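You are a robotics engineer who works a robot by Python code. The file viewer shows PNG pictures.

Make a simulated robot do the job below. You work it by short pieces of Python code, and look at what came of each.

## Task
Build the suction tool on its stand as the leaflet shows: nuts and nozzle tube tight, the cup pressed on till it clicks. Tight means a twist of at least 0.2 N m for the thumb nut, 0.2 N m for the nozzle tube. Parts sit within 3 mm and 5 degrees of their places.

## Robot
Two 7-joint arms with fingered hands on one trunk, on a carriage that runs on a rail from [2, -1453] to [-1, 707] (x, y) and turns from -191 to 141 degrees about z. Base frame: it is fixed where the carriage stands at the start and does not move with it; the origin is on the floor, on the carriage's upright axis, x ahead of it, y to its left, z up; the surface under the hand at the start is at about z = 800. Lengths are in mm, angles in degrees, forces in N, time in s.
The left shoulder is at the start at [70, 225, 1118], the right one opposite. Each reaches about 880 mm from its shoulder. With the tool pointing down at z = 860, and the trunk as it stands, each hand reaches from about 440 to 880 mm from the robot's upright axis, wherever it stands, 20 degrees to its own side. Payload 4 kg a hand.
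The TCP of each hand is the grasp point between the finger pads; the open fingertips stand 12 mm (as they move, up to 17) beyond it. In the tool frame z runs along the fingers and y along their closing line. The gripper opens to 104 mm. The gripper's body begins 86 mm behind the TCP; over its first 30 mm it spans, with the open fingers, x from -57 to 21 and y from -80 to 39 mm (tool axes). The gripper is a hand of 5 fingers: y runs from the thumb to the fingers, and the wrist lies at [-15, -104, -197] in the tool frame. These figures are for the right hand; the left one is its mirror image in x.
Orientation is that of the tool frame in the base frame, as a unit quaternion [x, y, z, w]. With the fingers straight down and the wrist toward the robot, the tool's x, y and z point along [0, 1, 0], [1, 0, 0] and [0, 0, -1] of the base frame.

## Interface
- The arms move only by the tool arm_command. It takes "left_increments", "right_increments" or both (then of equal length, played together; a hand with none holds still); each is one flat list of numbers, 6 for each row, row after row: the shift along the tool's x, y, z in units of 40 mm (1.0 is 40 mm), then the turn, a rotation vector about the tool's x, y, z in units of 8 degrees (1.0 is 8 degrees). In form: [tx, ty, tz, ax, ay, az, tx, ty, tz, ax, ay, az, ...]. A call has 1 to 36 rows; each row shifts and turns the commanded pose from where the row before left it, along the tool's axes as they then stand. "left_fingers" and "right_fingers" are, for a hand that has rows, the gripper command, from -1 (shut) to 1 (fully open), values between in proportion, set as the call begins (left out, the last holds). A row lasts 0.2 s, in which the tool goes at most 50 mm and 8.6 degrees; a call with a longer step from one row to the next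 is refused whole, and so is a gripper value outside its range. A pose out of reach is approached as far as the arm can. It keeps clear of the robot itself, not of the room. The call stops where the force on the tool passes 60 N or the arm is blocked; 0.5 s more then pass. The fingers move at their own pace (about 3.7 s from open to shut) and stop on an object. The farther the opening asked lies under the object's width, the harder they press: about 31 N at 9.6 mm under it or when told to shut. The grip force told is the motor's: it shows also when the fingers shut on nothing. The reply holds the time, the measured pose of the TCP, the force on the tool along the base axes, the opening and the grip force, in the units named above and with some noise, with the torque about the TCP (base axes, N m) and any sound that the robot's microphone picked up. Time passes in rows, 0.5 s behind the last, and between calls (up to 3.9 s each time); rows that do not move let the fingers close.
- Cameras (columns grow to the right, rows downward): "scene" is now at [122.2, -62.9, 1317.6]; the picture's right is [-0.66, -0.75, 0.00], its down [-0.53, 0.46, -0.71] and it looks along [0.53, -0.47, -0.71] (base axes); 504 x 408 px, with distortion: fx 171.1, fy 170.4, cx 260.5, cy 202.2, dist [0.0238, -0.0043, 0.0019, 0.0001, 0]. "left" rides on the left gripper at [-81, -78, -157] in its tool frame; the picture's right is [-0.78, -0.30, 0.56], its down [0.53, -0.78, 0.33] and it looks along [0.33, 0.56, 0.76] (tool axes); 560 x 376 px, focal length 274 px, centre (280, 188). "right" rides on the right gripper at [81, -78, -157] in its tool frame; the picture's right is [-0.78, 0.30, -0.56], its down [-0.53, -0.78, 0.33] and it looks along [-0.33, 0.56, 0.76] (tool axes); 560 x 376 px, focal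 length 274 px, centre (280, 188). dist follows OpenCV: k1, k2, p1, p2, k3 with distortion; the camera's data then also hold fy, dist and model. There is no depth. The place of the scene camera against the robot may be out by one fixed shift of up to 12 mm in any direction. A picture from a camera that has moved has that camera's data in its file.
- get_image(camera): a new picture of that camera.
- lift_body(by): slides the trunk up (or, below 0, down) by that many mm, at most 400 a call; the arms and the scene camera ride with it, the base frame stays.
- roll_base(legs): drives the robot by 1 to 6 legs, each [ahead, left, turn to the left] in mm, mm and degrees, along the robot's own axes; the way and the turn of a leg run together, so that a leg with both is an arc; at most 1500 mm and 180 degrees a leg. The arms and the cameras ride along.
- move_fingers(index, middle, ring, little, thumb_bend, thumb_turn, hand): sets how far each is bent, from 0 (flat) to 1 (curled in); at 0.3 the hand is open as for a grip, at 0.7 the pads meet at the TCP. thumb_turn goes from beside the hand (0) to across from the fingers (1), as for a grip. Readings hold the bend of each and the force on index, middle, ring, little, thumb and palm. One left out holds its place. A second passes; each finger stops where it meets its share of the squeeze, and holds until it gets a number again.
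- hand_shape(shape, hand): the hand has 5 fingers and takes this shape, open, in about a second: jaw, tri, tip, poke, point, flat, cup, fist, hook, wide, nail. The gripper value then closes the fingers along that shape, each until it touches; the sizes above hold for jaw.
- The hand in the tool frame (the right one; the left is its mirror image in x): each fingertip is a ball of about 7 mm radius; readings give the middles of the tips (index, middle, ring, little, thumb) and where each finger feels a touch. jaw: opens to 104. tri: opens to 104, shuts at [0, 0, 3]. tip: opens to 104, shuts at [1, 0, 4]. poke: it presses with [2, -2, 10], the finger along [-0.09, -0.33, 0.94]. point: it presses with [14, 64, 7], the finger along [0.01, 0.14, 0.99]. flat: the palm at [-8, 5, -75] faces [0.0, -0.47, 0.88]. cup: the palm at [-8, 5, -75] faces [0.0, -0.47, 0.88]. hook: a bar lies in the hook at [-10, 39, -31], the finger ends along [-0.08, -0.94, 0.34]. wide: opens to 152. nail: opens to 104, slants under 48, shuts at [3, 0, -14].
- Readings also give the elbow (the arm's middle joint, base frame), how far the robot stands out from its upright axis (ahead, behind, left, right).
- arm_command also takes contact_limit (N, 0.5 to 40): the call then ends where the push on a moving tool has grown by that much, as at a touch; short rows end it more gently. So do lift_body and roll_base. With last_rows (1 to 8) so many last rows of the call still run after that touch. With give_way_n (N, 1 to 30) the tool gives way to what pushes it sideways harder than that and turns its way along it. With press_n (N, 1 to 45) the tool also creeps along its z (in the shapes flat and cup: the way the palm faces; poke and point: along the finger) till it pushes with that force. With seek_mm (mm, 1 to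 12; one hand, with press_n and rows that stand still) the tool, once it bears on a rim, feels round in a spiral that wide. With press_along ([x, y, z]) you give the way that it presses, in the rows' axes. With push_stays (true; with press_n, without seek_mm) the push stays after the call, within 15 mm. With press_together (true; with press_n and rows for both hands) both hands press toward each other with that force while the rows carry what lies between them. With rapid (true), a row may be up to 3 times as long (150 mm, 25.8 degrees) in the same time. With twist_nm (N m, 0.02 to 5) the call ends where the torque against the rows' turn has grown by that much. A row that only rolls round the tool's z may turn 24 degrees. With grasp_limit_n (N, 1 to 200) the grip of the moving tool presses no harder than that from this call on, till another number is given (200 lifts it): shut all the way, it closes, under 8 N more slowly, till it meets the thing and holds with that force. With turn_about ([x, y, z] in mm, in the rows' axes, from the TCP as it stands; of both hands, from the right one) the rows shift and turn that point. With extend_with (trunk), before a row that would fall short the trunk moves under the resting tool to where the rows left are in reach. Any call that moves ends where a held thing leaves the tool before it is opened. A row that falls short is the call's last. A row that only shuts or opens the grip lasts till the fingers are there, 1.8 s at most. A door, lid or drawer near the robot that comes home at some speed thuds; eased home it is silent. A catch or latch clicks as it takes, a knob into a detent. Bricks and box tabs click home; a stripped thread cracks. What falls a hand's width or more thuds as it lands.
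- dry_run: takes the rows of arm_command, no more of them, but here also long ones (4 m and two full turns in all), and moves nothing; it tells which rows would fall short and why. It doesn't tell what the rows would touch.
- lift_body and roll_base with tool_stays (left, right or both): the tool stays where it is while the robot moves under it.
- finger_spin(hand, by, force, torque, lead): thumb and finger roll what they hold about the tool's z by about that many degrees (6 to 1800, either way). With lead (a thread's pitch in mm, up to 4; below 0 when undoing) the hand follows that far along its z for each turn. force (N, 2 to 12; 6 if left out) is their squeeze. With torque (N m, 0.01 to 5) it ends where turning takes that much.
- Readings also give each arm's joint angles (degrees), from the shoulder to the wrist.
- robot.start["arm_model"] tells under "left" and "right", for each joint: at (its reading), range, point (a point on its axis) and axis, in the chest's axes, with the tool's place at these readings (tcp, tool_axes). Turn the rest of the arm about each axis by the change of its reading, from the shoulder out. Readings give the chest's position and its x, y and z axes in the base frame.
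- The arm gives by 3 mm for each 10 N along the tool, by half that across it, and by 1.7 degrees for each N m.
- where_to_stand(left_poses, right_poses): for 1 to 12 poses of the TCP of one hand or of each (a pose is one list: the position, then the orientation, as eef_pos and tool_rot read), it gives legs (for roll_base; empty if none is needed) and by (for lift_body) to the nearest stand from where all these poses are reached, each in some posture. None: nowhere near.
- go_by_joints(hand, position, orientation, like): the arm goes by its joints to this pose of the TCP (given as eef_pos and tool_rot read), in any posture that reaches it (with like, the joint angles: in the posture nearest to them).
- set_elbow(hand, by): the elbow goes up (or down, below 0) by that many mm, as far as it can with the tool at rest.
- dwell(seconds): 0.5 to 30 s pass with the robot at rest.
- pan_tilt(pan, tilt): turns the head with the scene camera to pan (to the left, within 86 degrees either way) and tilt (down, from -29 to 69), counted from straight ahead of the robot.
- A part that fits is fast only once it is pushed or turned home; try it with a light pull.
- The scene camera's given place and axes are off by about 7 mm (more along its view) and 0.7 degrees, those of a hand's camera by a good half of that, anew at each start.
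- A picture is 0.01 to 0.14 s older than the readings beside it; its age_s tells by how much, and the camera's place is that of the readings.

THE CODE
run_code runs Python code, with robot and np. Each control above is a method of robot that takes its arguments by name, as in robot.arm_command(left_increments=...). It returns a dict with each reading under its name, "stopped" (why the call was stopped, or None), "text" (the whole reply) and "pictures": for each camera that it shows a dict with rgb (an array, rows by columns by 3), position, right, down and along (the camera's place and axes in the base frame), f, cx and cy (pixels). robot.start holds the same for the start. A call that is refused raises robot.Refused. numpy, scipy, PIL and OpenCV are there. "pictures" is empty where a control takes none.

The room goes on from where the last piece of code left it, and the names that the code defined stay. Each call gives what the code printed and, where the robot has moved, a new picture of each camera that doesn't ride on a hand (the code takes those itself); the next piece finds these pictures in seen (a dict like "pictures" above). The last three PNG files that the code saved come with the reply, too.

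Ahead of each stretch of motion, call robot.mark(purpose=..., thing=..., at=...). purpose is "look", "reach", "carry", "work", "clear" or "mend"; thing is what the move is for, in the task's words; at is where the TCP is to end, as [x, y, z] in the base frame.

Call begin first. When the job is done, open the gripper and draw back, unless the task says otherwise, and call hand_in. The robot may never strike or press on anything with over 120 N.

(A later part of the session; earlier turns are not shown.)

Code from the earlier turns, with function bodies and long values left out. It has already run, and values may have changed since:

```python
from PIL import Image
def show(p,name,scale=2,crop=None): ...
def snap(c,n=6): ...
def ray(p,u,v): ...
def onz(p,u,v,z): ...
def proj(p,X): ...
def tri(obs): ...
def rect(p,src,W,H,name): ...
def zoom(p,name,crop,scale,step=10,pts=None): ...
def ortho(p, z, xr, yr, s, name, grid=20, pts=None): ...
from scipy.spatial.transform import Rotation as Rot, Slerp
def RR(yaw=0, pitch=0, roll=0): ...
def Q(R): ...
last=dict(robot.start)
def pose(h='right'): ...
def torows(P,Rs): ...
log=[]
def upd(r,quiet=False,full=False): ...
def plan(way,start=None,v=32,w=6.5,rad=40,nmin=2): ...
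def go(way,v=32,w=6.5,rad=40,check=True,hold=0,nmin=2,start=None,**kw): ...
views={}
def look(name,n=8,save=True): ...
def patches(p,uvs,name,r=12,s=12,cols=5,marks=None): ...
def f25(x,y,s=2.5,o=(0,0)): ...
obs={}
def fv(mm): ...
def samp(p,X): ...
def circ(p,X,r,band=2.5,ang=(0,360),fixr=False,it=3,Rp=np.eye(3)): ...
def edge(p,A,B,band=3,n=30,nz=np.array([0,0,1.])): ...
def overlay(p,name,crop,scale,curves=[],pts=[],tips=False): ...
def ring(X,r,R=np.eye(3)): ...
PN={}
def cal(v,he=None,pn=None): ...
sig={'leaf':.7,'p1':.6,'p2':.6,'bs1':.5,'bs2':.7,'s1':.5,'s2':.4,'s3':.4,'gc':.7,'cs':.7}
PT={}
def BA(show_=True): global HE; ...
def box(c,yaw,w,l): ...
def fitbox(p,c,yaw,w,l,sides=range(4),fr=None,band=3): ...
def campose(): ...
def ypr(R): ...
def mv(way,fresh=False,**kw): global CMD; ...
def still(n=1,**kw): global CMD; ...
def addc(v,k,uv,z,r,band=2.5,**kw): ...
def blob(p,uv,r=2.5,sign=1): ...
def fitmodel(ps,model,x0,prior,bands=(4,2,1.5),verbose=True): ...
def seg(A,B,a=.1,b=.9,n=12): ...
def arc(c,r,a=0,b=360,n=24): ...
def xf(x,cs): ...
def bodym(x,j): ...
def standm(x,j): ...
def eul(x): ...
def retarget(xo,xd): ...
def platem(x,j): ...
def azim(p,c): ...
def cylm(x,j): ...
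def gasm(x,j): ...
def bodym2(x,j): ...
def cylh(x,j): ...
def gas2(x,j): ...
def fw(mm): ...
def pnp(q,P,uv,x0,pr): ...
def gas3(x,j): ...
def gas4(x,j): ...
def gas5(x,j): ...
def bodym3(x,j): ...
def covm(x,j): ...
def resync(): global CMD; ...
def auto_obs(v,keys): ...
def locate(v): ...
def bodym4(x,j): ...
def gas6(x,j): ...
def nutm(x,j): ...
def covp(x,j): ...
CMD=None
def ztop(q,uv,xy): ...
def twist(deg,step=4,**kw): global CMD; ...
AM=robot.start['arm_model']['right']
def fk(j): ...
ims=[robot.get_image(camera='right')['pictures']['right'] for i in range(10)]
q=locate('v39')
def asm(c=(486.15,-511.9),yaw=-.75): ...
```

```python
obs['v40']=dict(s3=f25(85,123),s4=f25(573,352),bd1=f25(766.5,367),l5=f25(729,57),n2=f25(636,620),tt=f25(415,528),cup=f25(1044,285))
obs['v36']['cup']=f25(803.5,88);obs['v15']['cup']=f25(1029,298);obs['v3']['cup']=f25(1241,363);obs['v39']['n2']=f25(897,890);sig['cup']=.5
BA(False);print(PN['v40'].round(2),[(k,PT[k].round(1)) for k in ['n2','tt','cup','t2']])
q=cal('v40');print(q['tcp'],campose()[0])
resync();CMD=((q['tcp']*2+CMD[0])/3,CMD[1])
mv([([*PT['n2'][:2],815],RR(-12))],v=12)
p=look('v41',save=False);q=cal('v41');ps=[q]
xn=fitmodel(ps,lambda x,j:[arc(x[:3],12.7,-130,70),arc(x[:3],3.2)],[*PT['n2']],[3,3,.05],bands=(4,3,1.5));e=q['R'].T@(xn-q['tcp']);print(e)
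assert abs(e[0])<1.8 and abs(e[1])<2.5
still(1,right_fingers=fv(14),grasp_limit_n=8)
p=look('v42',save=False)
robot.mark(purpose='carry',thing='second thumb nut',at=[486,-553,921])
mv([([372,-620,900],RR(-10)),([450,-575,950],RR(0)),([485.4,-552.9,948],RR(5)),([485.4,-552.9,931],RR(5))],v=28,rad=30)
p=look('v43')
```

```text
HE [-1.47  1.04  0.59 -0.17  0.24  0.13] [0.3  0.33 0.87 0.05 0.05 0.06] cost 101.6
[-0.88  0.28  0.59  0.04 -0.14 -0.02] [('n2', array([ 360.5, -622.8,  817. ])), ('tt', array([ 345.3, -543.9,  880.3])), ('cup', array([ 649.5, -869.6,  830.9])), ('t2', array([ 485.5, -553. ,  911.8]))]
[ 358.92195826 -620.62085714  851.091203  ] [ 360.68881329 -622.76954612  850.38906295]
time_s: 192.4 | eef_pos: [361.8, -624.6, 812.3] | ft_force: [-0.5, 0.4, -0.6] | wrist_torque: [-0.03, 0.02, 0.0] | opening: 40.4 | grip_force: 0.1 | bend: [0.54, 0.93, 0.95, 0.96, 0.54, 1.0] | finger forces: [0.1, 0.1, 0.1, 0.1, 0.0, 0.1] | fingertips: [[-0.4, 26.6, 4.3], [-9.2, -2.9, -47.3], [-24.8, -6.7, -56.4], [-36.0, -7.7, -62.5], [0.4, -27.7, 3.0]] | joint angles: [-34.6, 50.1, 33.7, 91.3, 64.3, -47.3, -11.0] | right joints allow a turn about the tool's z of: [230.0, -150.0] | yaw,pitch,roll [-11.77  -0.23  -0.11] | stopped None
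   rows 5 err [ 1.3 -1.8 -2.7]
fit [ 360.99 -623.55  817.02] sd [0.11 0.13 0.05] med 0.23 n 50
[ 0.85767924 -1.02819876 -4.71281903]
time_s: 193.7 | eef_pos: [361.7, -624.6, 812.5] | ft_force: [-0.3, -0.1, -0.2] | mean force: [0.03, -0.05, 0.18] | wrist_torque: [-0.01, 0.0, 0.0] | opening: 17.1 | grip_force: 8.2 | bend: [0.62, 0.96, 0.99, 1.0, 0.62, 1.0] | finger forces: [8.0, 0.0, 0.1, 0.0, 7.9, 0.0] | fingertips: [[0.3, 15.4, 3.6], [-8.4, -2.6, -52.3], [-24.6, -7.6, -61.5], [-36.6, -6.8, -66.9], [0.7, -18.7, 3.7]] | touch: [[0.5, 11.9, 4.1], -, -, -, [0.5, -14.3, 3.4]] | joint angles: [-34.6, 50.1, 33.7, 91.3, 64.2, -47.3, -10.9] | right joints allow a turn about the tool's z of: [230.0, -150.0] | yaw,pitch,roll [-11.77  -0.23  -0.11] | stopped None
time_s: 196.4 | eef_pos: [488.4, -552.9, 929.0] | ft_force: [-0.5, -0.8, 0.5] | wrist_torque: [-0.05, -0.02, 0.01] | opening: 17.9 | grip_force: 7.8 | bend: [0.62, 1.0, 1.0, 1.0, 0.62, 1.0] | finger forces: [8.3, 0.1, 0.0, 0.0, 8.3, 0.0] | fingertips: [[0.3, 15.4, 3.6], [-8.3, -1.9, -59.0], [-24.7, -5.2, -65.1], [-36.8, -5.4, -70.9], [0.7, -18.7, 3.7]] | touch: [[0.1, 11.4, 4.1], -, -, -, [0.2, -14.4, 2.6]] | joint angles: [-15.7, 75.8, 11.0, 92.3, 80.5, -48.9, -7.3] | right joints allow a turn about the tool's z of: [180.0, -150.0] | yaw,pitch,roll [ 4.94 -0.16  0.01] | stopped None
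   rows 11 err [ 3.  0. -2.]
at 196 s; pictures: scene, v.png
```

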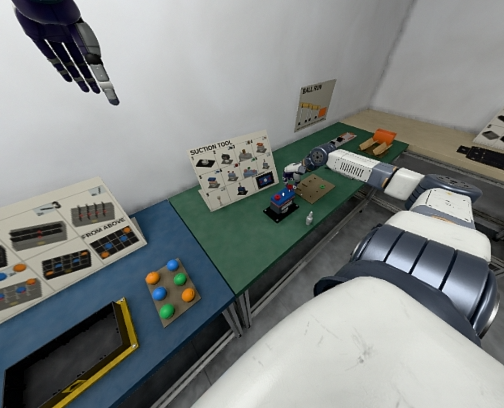

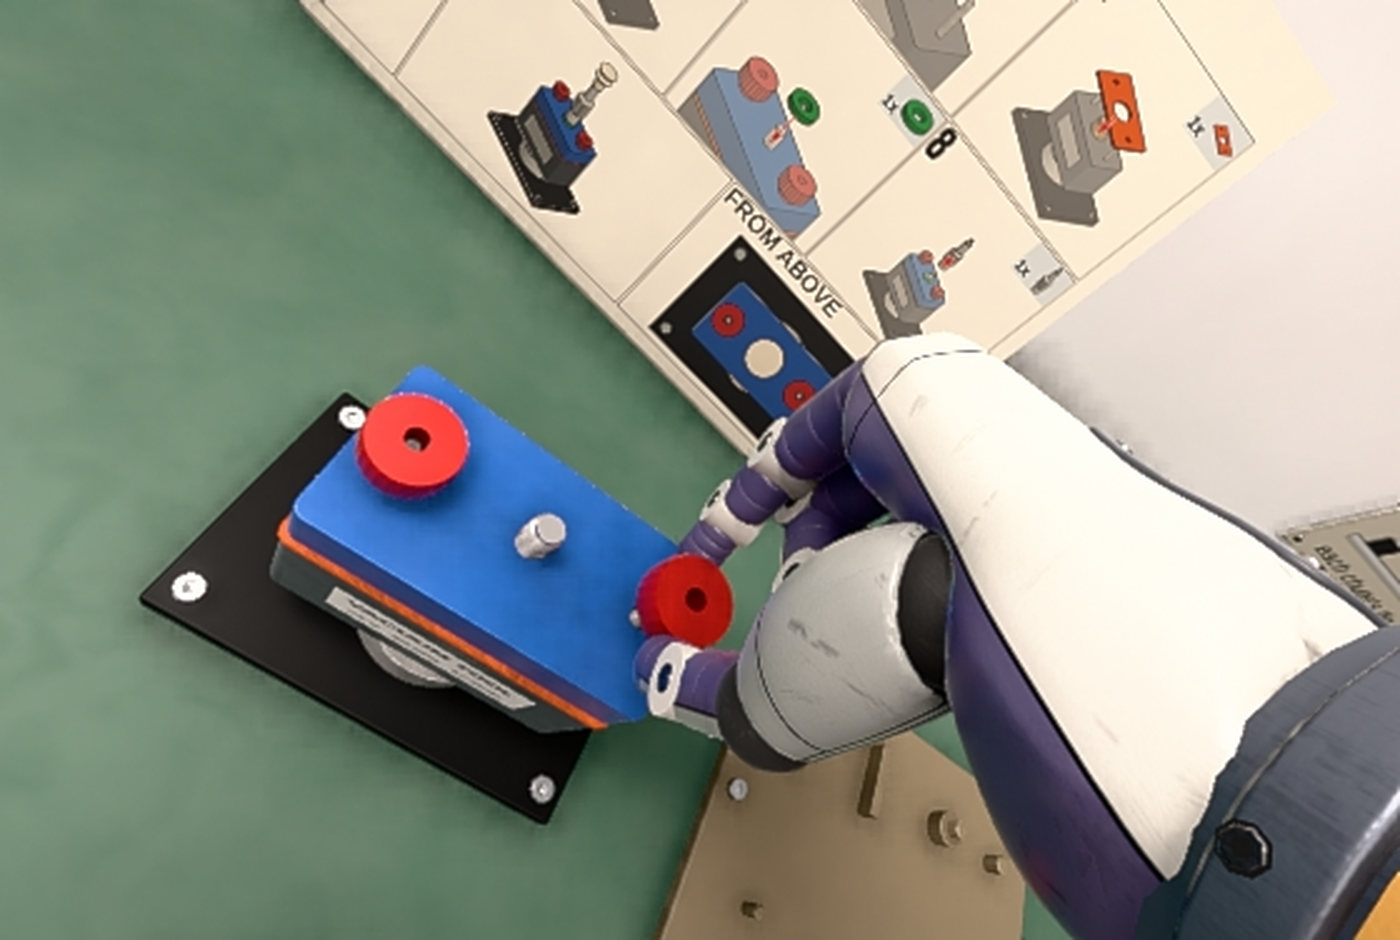

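```python
auto_obs('v43',['l1','l2','l3','l6']);obs['v43'].update(s1=f25(352,416),s3=f25(190,585.5),s4=f25(543.5,788),bd1=f25(738.5,788.5))
q=locate('v43');print(q['tcp'])
def bodym5(x,j):
    B=box([0,0,-48],0,56,110)
    return xf(x,[seg(B[3],B[2],.05,.28,8),seg(B[3],B[2],.72,.95,8),seg(B[2],B[1],.1,.3,4)])
xb=fitmodel([q],bodym5,[486,-512.2,879,-.7,0,0],[5,5,.2,2,.05,.05],bands=(3,1.5))
N1=onz(q,*f25(416.5,438),917.8);T0=onz(q,*f25(549.5,528.5),917);print(N1,T0,2*T0-N1)
Xn=onz(q,*f25(695.5,599),q['tcp'][2]+4.5);print(Xn)
T2=xf(xb,[np.array([0,-41,33.])])[0];print(T2)
overlay(q,'a.png',(190,190,320,300),9,[ring(Xn,12.7),ring(Xn,3.1),ring(Xn-[0,0,11],12.7),ring(T2,3),ring(T2-[0,0,10],3),ring(T0,4.3)])
```

```text
locate [-0.43 -1.   -0.08  0.   -0.02 -0.01] 0.42
[ 487.97266309 -553.89859588  928.92247901]
fit [ 485.73 -510.26  879.      1.03    0.      0.  ] sd [0.12 0.51 0.2  0.17 0.05 0.05] med 0.11 n 23
[ 485.09706267 -470.98119336  917.8       ] [ 486.32110849 -512.14055766  917.        ] [ 487.54515431 -553.29992195  916.2       ]
[ 486.33919665 -553.06855555  933.42247901]
[ 486.46655656 -551.25757965  911.99897827]
at 196 s; pictures: a.png
```

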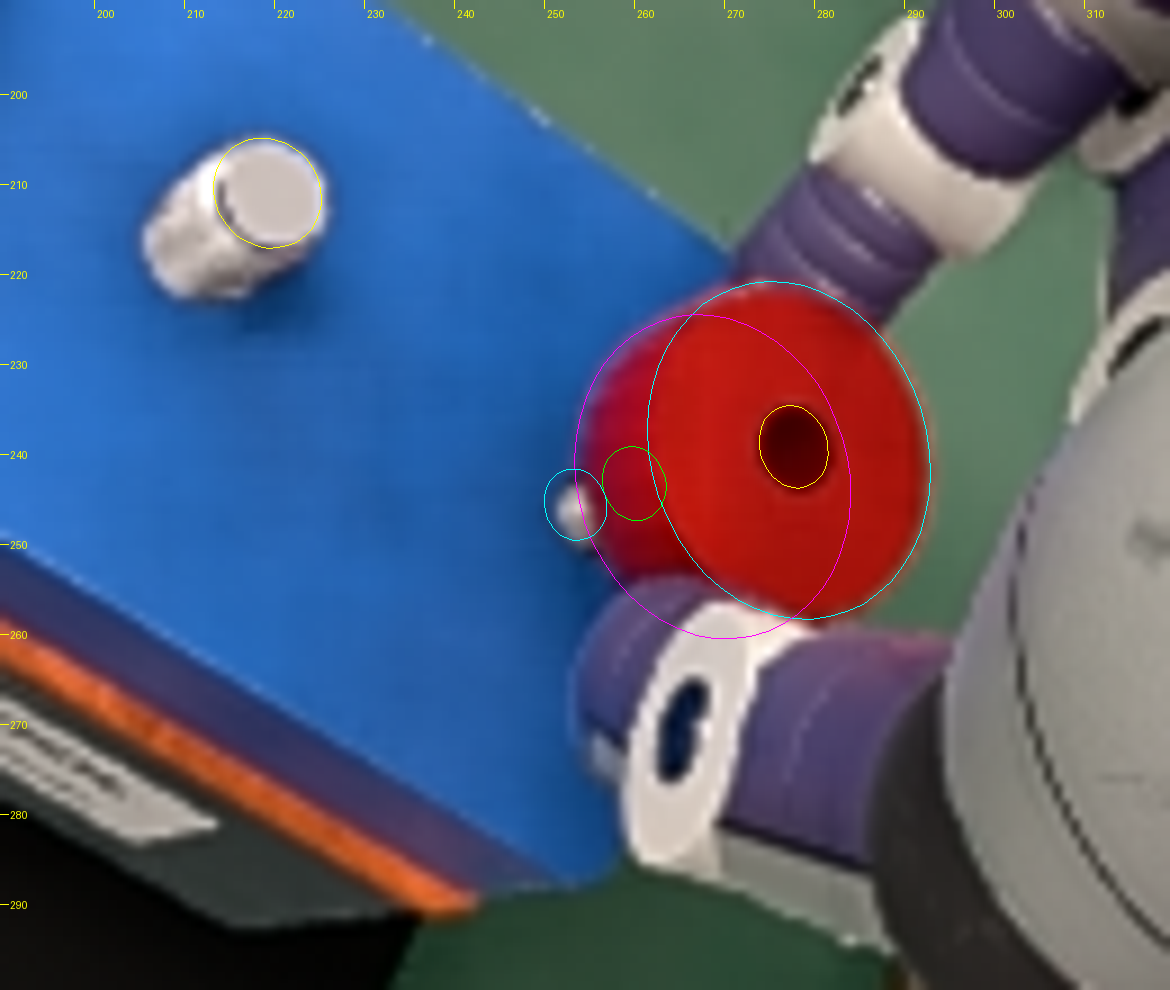

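```python
c=CMD
mv([(c[0]+[.1,.1,-15],c[1])],v=2,rad=1,contact_limit=2.5)
p=look('v44',save=False);overlay(cal('v44'),'a.png',(190,190,320,300),9)
```

```text
time_s: 198.8 | eef_pos: [486.2, -553.8, 919.7] | ft_force: [-0.2, -0.8, -0.1] | wrist_torque: [0.01, 0.0, -0.01] | opening: 17.8 | grip_force: 7.6 | bend: [0.62, 1.0, 1.0, 1.0, 0.63, 1.0] | finger forces: [8.6, 0.0, 0.0, 0.0, 8.3, 0.0] | fingertips: [[0.3, 15.4, 3.6], [-8.3, -1.9, -59.0], [-24.7, -5.2, -65.1], [-36.8, -5.4, -70.9], [-0.4, -18.7, 2.8]] | touch: [[0.1, 11.8, 3.9], -, -, -, [-1.2, -13.8, 3.3]] | joint angles: [-14.7, 75.0, 9.0, 91.7, 79.8, -47.9, -7.7] | right joints allow a turn about the tool's z of: [180.0, -150.0] | stopped in row 9 (right hand): the force on the tool changed by as much as was asked; the commanded pose now lies on the row's line, as far along as the tool got | yaw,pitch,roll [ 4.94 -0.16  0.01] | stopped stopped in row 9 (right hand): the force on the tool changed by as much as was asked; the commanded pose now lies on the row's line, as far along as the tool got
   rows 10 err [ 0.7 -1.   3.7]
at 199 s; pictures: scene, a.png
```

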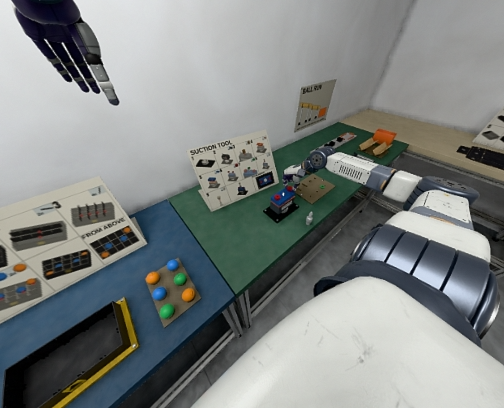

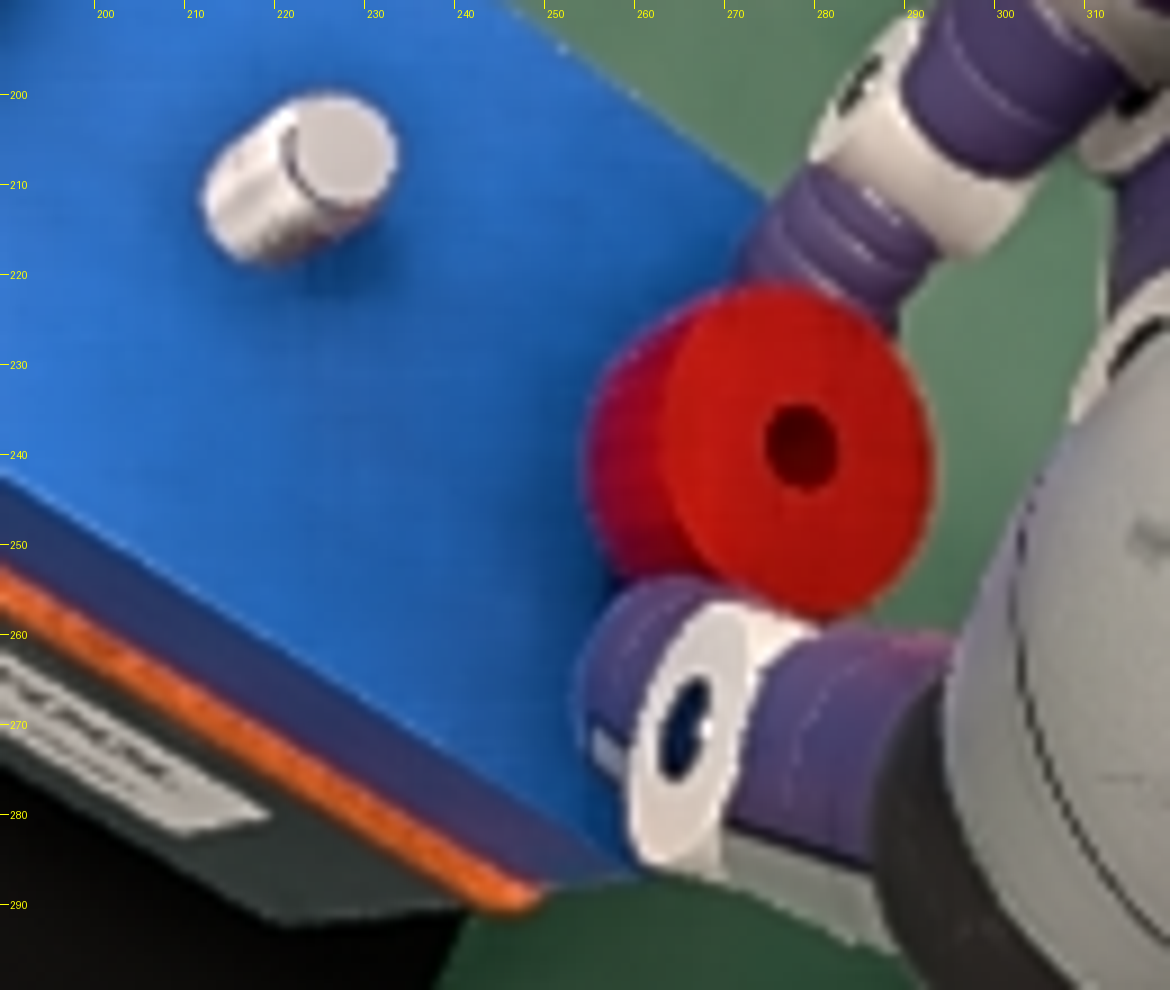

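```python
def reloc(v,keys):
    obs[v]={};PN.pop(v,None)
    for _ in range(2):
        q=cal(v);kk=[k for k in keys if 10<proj(q,PT[k])[0][0]<550 and 10<proj(q,PT[k])[0][1]<366]
        auto_obs(v,kk);q=locate(v)
    return q
q=reloc('v44',['l1','l2','l3','l6','s3','s4']);print(q['tcp'],ztop(q,(278.5,239),[486.5,-553]),ztop(q,(227,206.3),[486.3,-512.1]))
q=reloc('v35',['s1','s3','s4']);print(q['tcp'],ztop(q,(277.4,238.8),PT['t1']))
```

```text
locate [ 0.81 -0.37  0.71 -0.02 -0.04  0.02] 0.27
locate [ 0.81 -0.37  0.71 -0.02 -0.04  0.02] 0.27
[ 487.00821248 -554.17101023  920.41028496] [ 486.37 -553.15  922.33] [ 486.2  -512.35  917.47]
Traceback (most recent call last):
  File "code70", line 9, in <module>
    q=reloc('v35',['s1','s3','s4']);print(q['tcp'],ztop(q,(277.4,238.8),PT['t1']))
  File "code70", line 6, in reloc
    auto_obs(v,kk);q=locate(v)
    ~~~~~~~~^^^^^^
  File "code49", line 6, in auto_obs
    obs[v][k]=blob(q,uv,max(1.6,rmm*274/dist))
              ~~~~^^^^^^^^^^^^^^^^^^^^^^^^^^^^
  File "code14", line 14, in blob
    a,b=int(round(u)),int(round(v));n=int(r*2)+1;yy,xx=np.mgrid[b-n:b+n+1,a-n:a+n+1];w=g[yy,xx];m=np.exp(-(((xx-u)**2+(yy-v)**2)/r**2)**2)
                                                                                       ~^^^^^^^
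IndexError: index 376 is out of bounds for axis 0 with size 376
at 199 s; pictures: none, as the robot has not moved
```

```python
obs.pop('v35',None)
robot.mark(purpose='work',thing='second thumb nut',at=[486,-553,916])
r=upd(robot.finger_spin(hand='right',by=1800,lead=1.0,torque=0.06));CMD=None
p=look('v45');overlay(cal('v45'),'a.png',(190,190,320,300),9)
```

```text
time_s: 252.3 | eef_pos: [486.7, -554.9, 913.9] | ft_force: [0.5, 0.4, 0.6] | wrist_torque: [0.01, -0.02, 0.01] | opening: 26.4 | grip_force: 0.1 | bend: [0.59, 0.96, 0.98, 0.99, 0.59, 1.0] | finger forces: [0.0, 0.0, 0.0, 0.1, 0.1, 0.1] | fingertips: [[-0.7, 21.3, 3.8], [-8.7, -1.9, -50.3], [-25.7, -6.4, -58.6], [-37.0, -6.1, -65.3], [-1.6, -23.4, 3.0]] | joint angles: [-14.6, 74.7, 8.6, 91.5, 79.7, -47.6, -7.9] | fingers rolled: 1102.0 | strokes: 27 | stopped: the twist at the wrist rose to the torque asked for | yaw,pitch,roll [ 4.94 -0.16  0.01] | stopped the twist at the wrist rose to the torque asked for
at 252 s; pictures: scene, v.png, a.png
```

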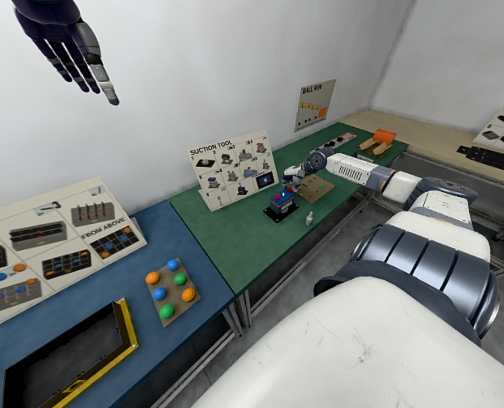

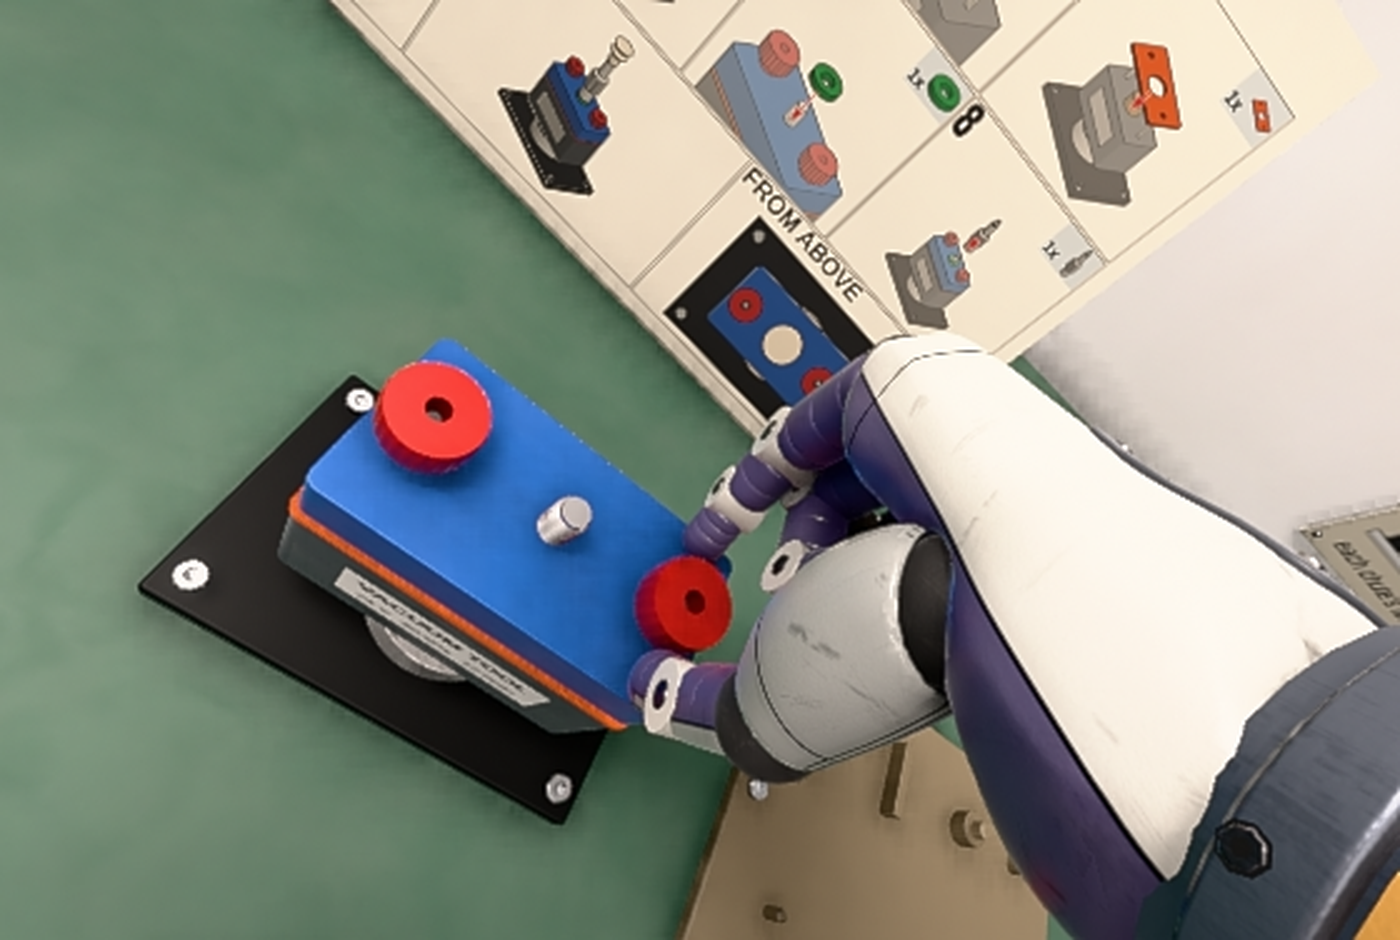

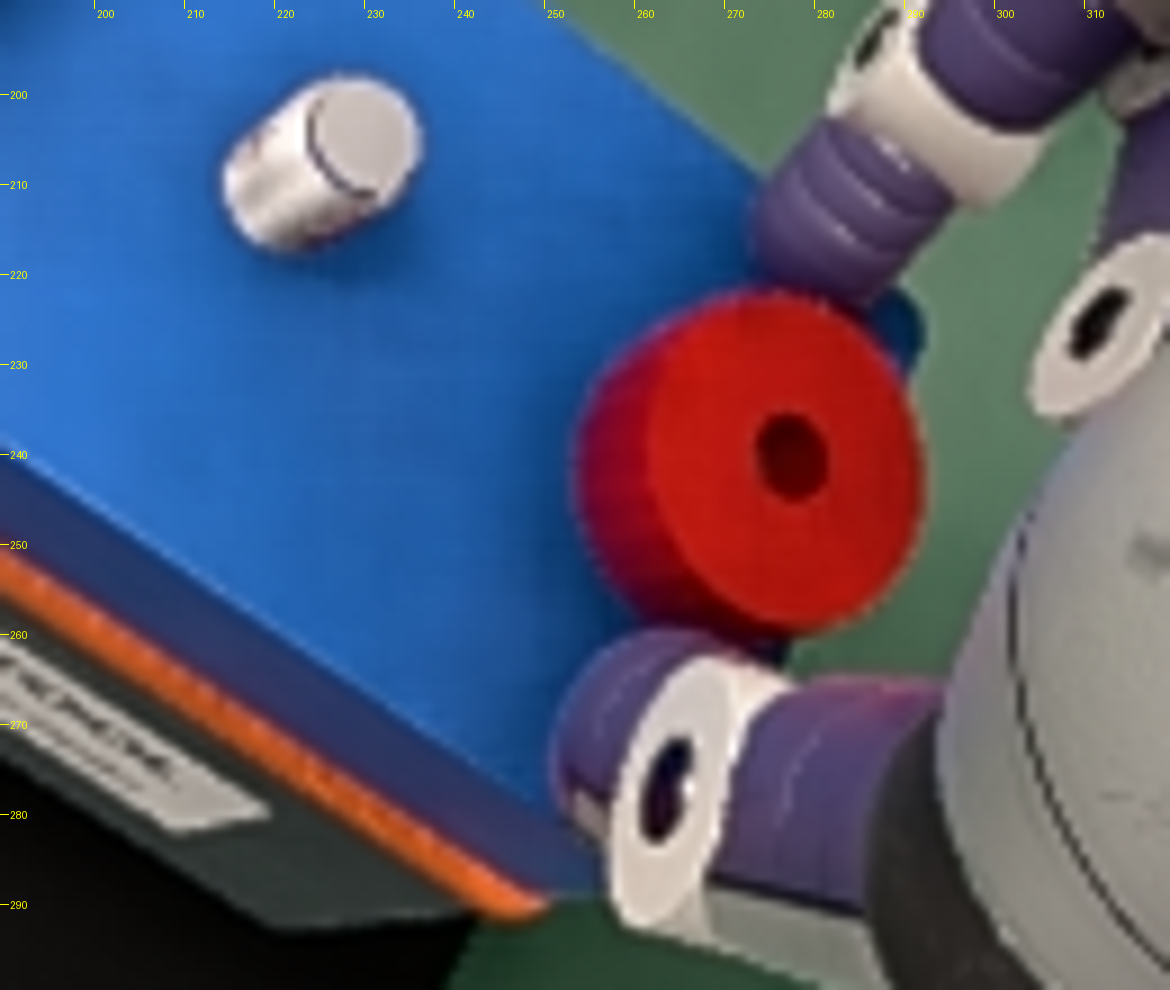

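```python
q=reloc('v45',['l1','l2','l3','s3','s4']);print(q['tcp'],ztop(q,(277.4,240.2),[486.5,-553]),onz(q,*f25(439,409),917.8),onz(q,277.4,240.2,917.8))
N1=onz(q,*f25(439,409),917.8);N2=onz(q,277.4,240.2,917.8)
CMD=(q['tcp'],q['R'])
mv([([N2[0],N2[1],936],RR(20))],v=10,right_fingers=fv(45))
upd(robot.hand_shape(shape='tri',hand='right'))
mv([([N2[0],N2[1],933],RR(20)),([N2[0],N2[1],915.5],RR(20))],v=2.6,right_fingers=fv(36))
p=look('v46',save=False);q=cal('v46');overlay(q,'a.png',(190,190,320,300),9,tips=True)
```

```text
locate [ 0.17 -0.61  0.06 -0.03  0.    0.07] 0.24
locate [ 0.17 -0.61  0.06 -0.03  0.    0.07] 0.24
[ 486.87072957 -555.50804504  913.9571868 ] [ 485.98 -553.59  917.44] [ 487.42896457 -471.20892446  917.8       ] [ 485.78731008 -553.42241829  917.8       ]
time_s: 253.6 | eef_pos: [486.1, -551.6, 935.9] | ft_force: [-0.4, -0.4, 0.0] | wrist_torque: [0.01, -0.04, 0.04] | opening: 40.9 | grip_force: 0.0 | bend: [0.52, 0.93, 0.95, 0.96, 0.54, 1.0] | finger forces: [0.0, 0.1, 0.1, 0.0, 0.1, 0.1] | fingertips: [[-0.1, 28.9, 4.0], [-8.8, -2.6, -47.1], [-24.5, -6.9, -55.4], [-36.2, -8.2, -61.9], [-0.3, -29.8, 1.9]] | joint angles: [-9.0, 74.6, 8.2, 86.9, 93.1, -55.0, -31.3] | right joints allow a turn about the tool's z of: [190.0, -140.0] | yaw,pitch,roll [19.95  0.23 -0.12] | stopped None
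   rows 5 err [ 0.3  1.8 -0.1]
time_s: 254.5 | eef_pos: [486.0, -551.5, 935.7] | ft_force: [-0.6, -0.6, 0.5] | wrist_torque: [0.0, 0.03, 0.01] | opening: 97.8 | grip_force: 0.0 | bend: [0.3, 0.33, 0.95, 0.96, 0.33, 0.97] | finger forces: [0.0, 0.0, 0.0, 0.0, 0.0, 0.1] | fingertips: [[9.4, 57.7, 2.7], [-9.3, 56.1, 4.4], [-24.5, -6.9, -55.4], [-36.2, -8.2, -61.9], [-0.3, -58.7, 1.6]] | joint angles: [-9.0, 74.6, 8.2, 86.9, 93.1, -55.0, -31.1] | yaw,pitch,roll [19.95  0.16 -0.03] | stopped None
time_s: 257.9 | eef_pos: [485.0, -550.5, 916.1] | ft_force: [0.9, -0.2, -0.1] | wrist_torque: [-0.02, -0.01, -0.01] | opening: 34.8 | grip_force: 0.0 | bend: [0.56, 0.56, 0.95, 0.96, 0.57, 1.0] | finger forces: [0.0, 0.1, 0.0, 0.0, 0.1, 0.0] | fingertips: [[7.8, 24.6, 3.9], [-8.3, 25.0, 3.6], [-24.5, -6.9, -55.4], [-36.2, -8.2, -61.9], [0.2, -24.7, 3.6]] | joint angles: [-7.6, 72.7, 5.6, 85.7, 92.0, -53.8, -32.4] | right joints allow a turn about the tool's z of: [190.0, -130.0] | yaw,pitch,roll [19.95  0.16 -0.03] | stopped None
   rows 10 err [-0.8  2.9  0.6]
at 258 s; pictures: scene, a.png
```

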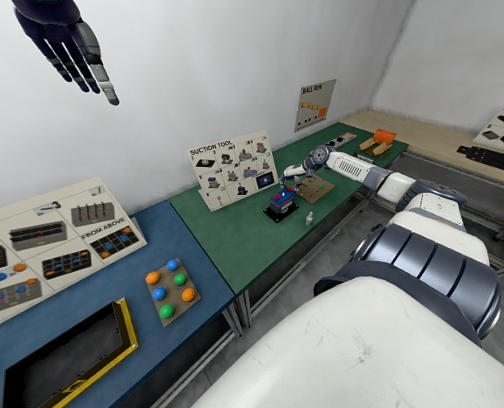

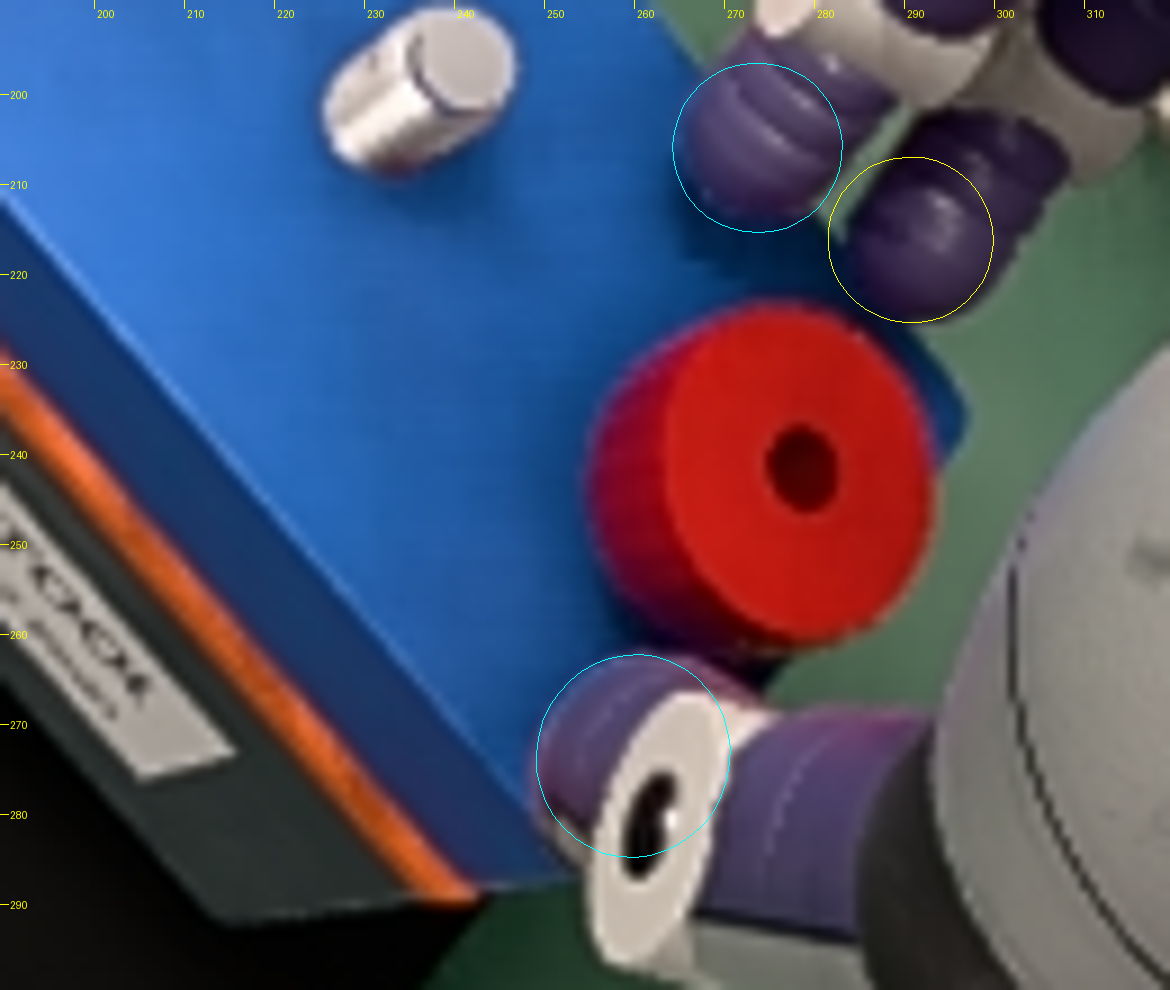

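```python
q=reloc('v46',['l1','s3','s4']);X=onz(q,278.6,241.4,917.7);print(q['tcp'],X,q['R'].T@(X-q['tcp']))
d=X-q['tcp']-q['R']@[0,.3,0];d[2]=915.3-q['tcp'][2];print(d)
mv([(CMD[0]+d,CMD[1])],v=4,nmin=1,right_fingers=fv(30))
still(1,right_fingers=fv(8),grasp_limit_n=26)
twist(12,3,twist_nm=0.26)
p=look('v47',save=False);q=cal('v47');overlay(q,'a.png',(190,190,320,300),9,tips=True)
```

```text
locate [ 0.77 -0.14 -0.02 -0.02 -0.01  0.03] 0.21
locate [ 0.77 -0.14 -0.02 -0.02 -0.01  0.03] 0.21
[ 485.77155312 -550.64012182  916.0804766 ] [ 485.90534443 -553.38919662  917.7       ] [-2.63054311 -0.80923641 -1.61973695]
[-0.14814238 -2.85160614 -0.7804766 ]
time_s: 259.0 | eef_pos: [485.6, -555.0, 915.1] | ft_force: [-0.8, -0.8, 0.1] | wrist_torque: [0.03, -0.01, -0.02] | opening: 29.6 | grip_force: 0.1 | bend: [0.58, 0.58, 0.95, 0.96, 0.58, 1.0] | finger forces: [0.0, 0.0, 0.0, 0.1, 0.1, 0.0] | fingertips: [[8.6, 22.2, 4.6], [-9.2, 22.0, 4.2], [-23.9, -7.6, -54.4], [-36.2, -8.2, -61.9], [0.3, -23.4, 2.7]] | joint angles: [-7.1, 72.6, 5.4, 85.0, 92.2, -54.0, -33.1] | right joints allow a turn about the tool's z of: [190.0, -130.0] | yaw,pitch,roll [19.95  0.16 -0.03] | stopped None
   rows 3 err [-0.   1.3  0.4]
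time_s: 260.3 | eef_pos: [486.2, -553.8, 914.7] | ft_force: [-1.3, -0.1, -0.4] | mean force: [-0.66, 0.03, -0.04] | wrist_torque: [0.03, 0.02, -0.04] | opening: 15.8 | grip_force: 25.9 | bend: [0.64, 0.66, 0.99, 1.0, 0.62, 1.0] | finger forces: [11.7, 10.0, 0.0, 0.0, 23.7, 0.1] | fingertips: [[10.1, 14.8, 4.1], [-9.5, 14.8, 2.9], [-25.3, -7.1, -61.6], [-36.6, -7.4, -66.9], [-0.4, -17.3, 3.6]] | touch: [[6.8, 10.9, 3.9], [-8.3, 9.9, 2.7], -, -, [-0.2, -12.0, 3.4]] | joint angles: [-7.2, 72.5, 5.4, 85.1, 92.2, -53.9, -33.1] | right joints allow a turn about the tool's z of: [190.0, -130.0] | yaw,pitch,roll [19.95  0.07 -0.09] | stopped None
time_s: 261.6 | eef_pos: [485.6, -553.4, 914.3] | ft_force: [-2.9, 2.9, 0.4] | wrist_torque: [0.03, 0.03, 0.16] | opening: 15.2 | grip_force: 23.2 | bend: [0.65, 0.65, 1.0, 1.0, 0.62, 1.0] | finger forces: [12.0, 10.2, 0.0, 0.0, 23.0, 0.0] | fingertips: [[10.0, 14.3, 4.2], [-9.2, 15.0, 3.0], [-25.6, -4.3, -66.5], [-36.8, -5.4, -70.9], [-2.6, -16.6, 2.4]] | touch: [[7.6, 10.5, 4.6], [-7.6, 11.4, 2.4], -, -, [-1.7, -12.0, 1.7]] | joint angles: [-15.0, 75.0, 8.8, 90.4, 84.0, -47.2, -14.2] | right joints allow a turn about the tool's z of: [180.0, -150.0] | yaw,pitch,roll [8.35 0.25 0.06] | stopped None
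at 262 s; pictures: scene, a.png
```

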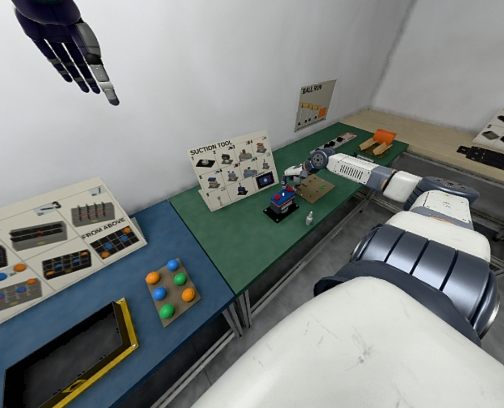

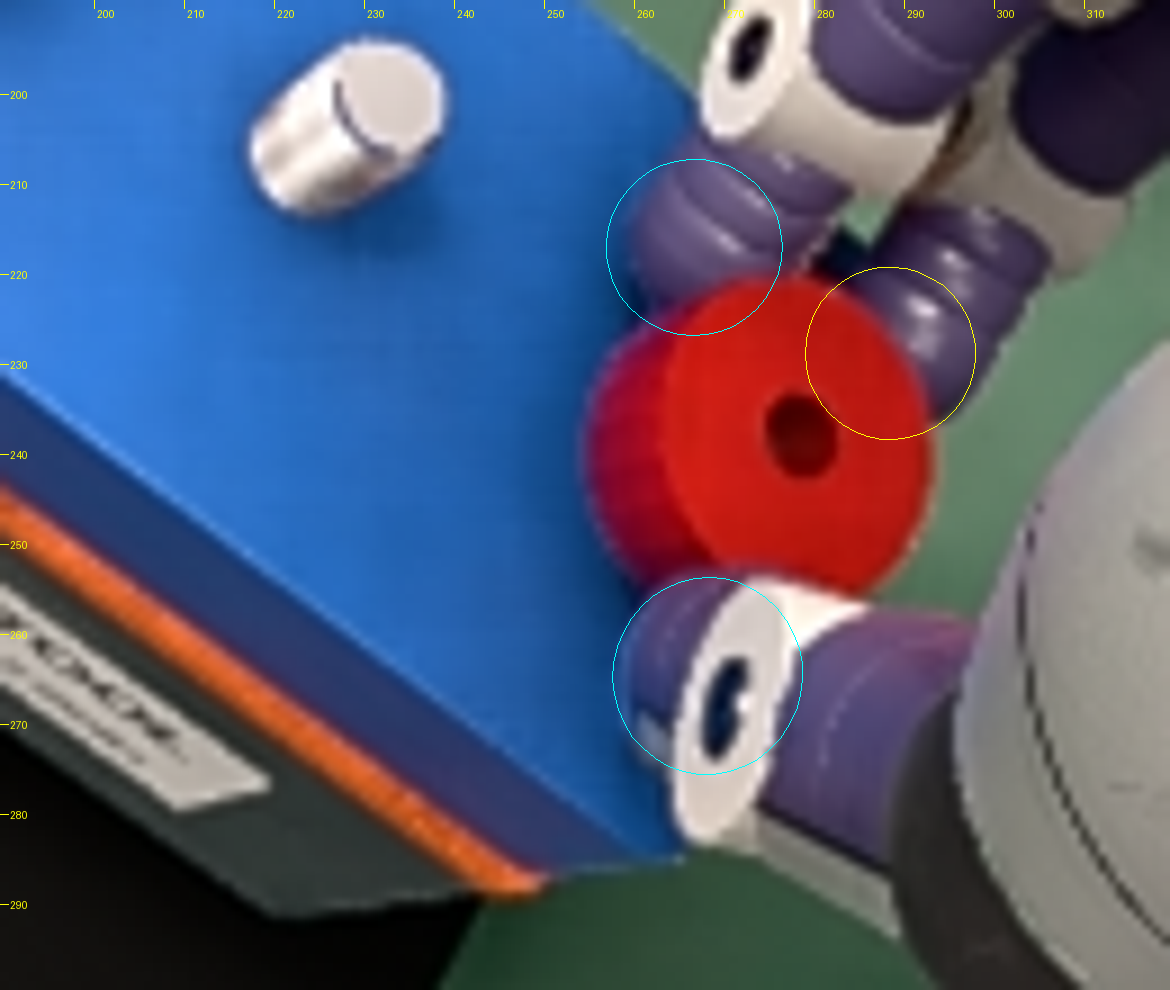

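```python
def tstep(deg,gain=.13):
    global CMD
    F=np.array(last['right_ft_force']);F[2]=0;d=pose()[1].T@(F*gain) if np.linalg.norm(F)>1.5 else np.zeros(3)
    n=max(1,int(round(deg/3.3)));r=robot.arm_command(right_increments=[float(d[0]/40/n),float(d[1]/40/n),0,0,0,deg/n/8]*n);upd(r,quiet=True);CMD=None
    print('yaw',ypr(pose()[1])[0],'T',r['right_wrist_torque'],'F',r['right_ft_force'],'ff',r['right_finger forces'],'tips',[r['right_fingertips'][i] for i in(0,1,4)],r['stopped'],[l for l in r['text'].split('\n') if 'sound' in l or 'heard' in l])
    return r['right_wrist_torque'][2],np.linalg.norm(r['right_ft_force'][:2])
for i in range(2):
    T,F=tstep(9)
    if T>=.28 or F>8: break
p=look('v48',save=False);q=cal('v48');overlay(q,'a.png',(190,190,320,300),9,tips=True)
```

```text
yaw -0.49 T [0.03, 0.05, 0.18] F [-3.1, 1.9, 0.2] ff [12.4, 8.0, 0.1, 0.0, 21.5, 0.0] tips [[9.2, 14.2, 4.3], [-9.2, 15.0, 3.0], [-2.5, -17.1, 3.2]] None []
yaw -9.41 T [0.01, 0.02, 0.21] F [-2.1, 1.0, -0.4] ff [12.4, 8.2, 0.0, 0.0, 21.1, 0.0] tips [[9.2, 14.2, 4.3], [-9.2, 15.0, 3.0], [-2.5, -17.1, 3.2]] None []
at 264 s; pictures: scene, a.png
```

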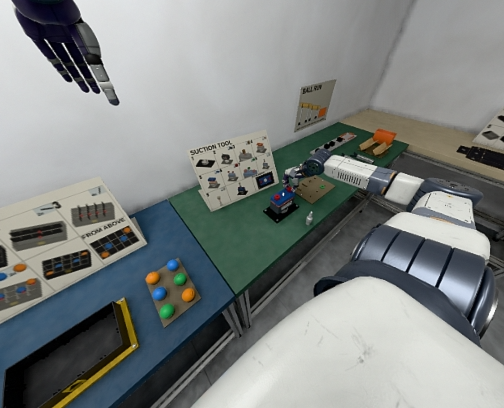

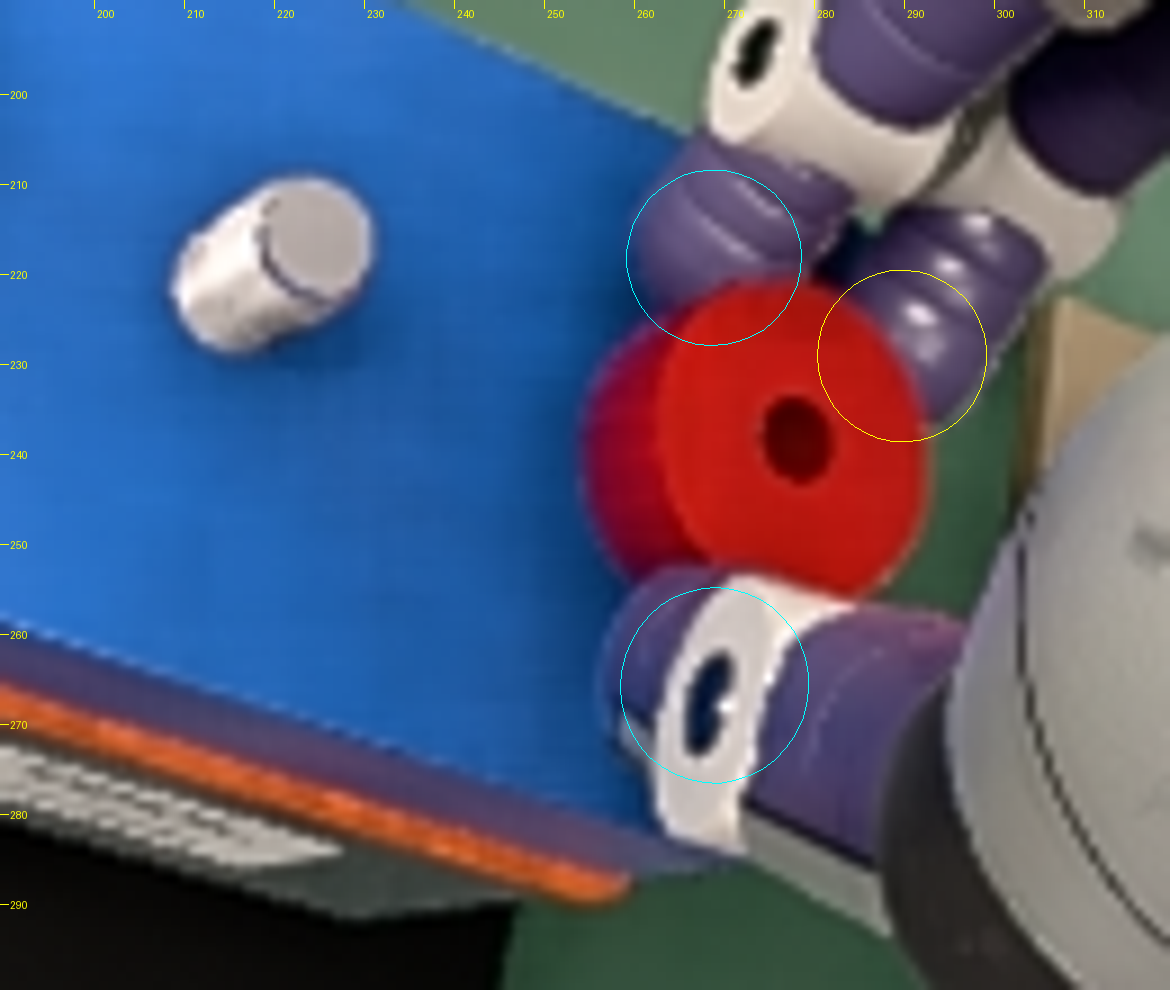

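```python
for i in range(2):
    T,F=tstep(14)
    if T>=.28 or F>8: break
p=look('v49',save=False);q=cal('v49');overlay(q,'a.png',(190,190,320,300),9,tips=True)
```

```text
yaw -23.67 T [0.01, 0.0, 0.25] F [-1.0, 0.1, -0.7] ff [15.2, 7.9, 0.0, 0.0, 21.1, 0.0] tips [[10.4, 14.2, 4.3], [-10.2, 13.7, 3.0], [-2.5, -17.1, 3.2]] None []
yaw -37.38 T [0.03, -0.01, 0.24] F [-3.5, -3.3, 0.0] ff [15.2, 7.9, 0.0, 0.0, 25.2, 0.0] tips [[9.4, 14.7, 4.3], [-9.3, 11.6, 2.0], [-0.5, -17.1, 3.9]] None []
at 266 s; pictures: scene, a.png
```

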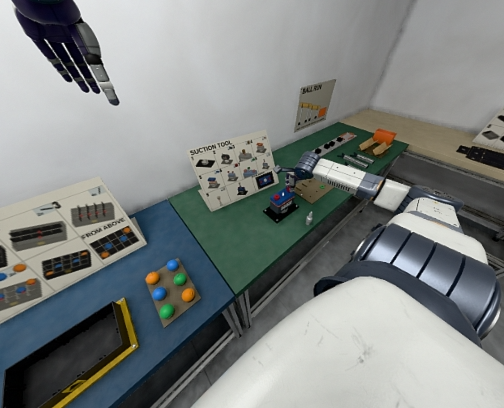

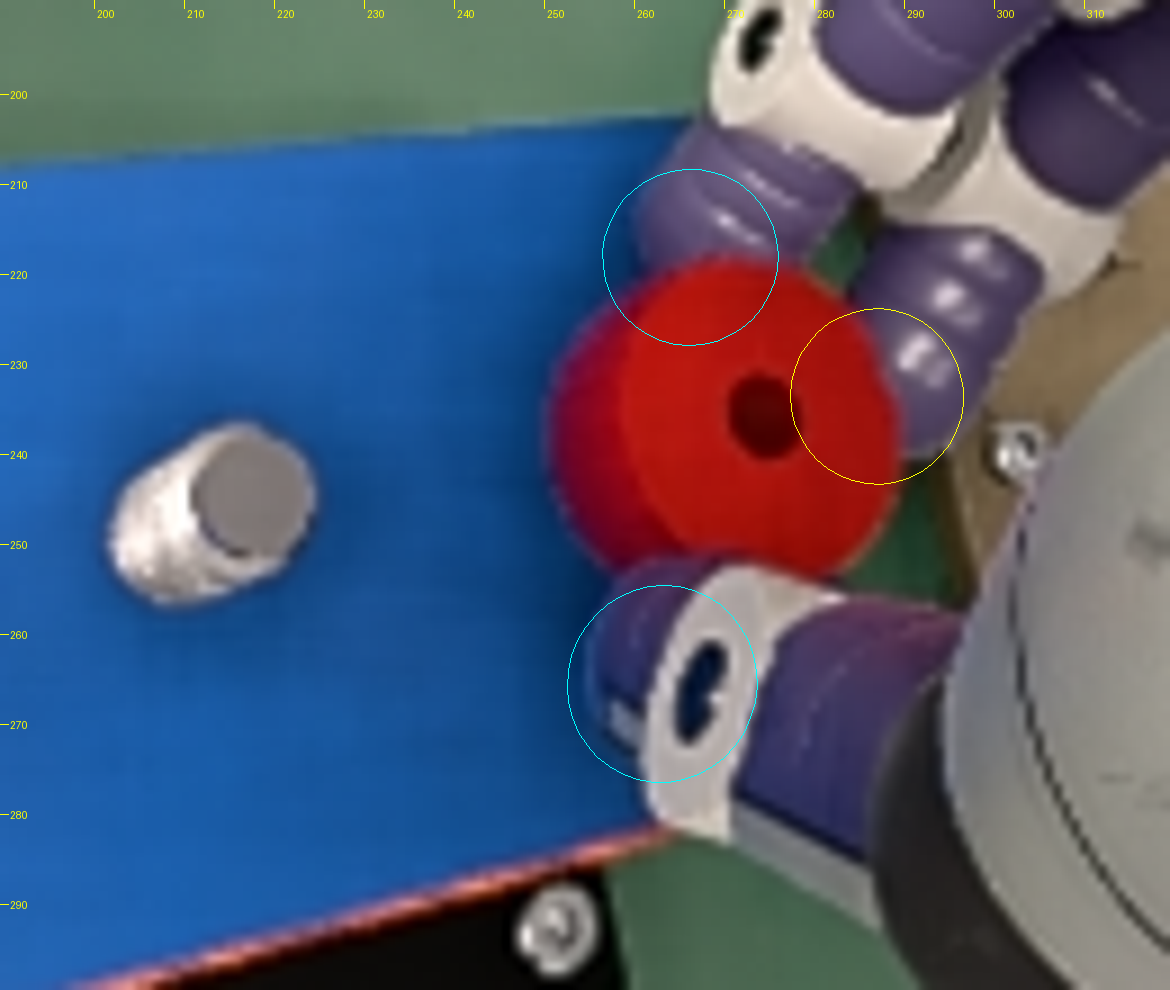

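```python
def tstep(deg,dx=0,dy=0,**kw):
    global CMD
    n=max(1,int(round(abs(deg)/3.3)));r=robot.arm_command(right_increments=[float(dx/40/n),float(dy/40/n),0,0,0,deg/n/8]*n,**kw);upd(r,quiet=True);CMD=None
    print('yaw',ypr(pose()[1])[0],r['right_eef_pos'],'T',r['right_wrist_torque'],'F',r['right_ft_force'],'Ft',(pose()[1].T@r['right_ft_force']).round(1),'ff',r['right_finger forces'],'tips',[r['right_fingertips'][i] for i in(0,1,4)],r['stopped'],[l for l in r['text'].split('\n') if 'sound' in l or 'heard' in l])
    return r['right_wrist_torque'][2],np.linalg.norm(r['right_ft_force'][:2])
tstep(14,2,.5,grasp_limit_n=30)
p=look('v50',save=False);q=cal('v50');overlay(q,'a.png',(190,190,320,300),9,tips=True)
```

```text
yaw -51.94 [493.7, -555.0, 920.3] T [0.01, -0.03, -0.04] F [10.3, -0.6, 1.5] Ft [ 7.8  6.8 -1.3] ff [0.0, 0.0, 0.0, 0.0, 10.1, 0.1] tips [[8.1, 11.2, 4.3], [-7.9, 12.0, 5.1], [9.3, -2.3, -0.5]] stopped in row 4 (right hand): the held thing left the tool; the commanded pose is now the measured one []
at 268 s; pictures: scene, a.png
```

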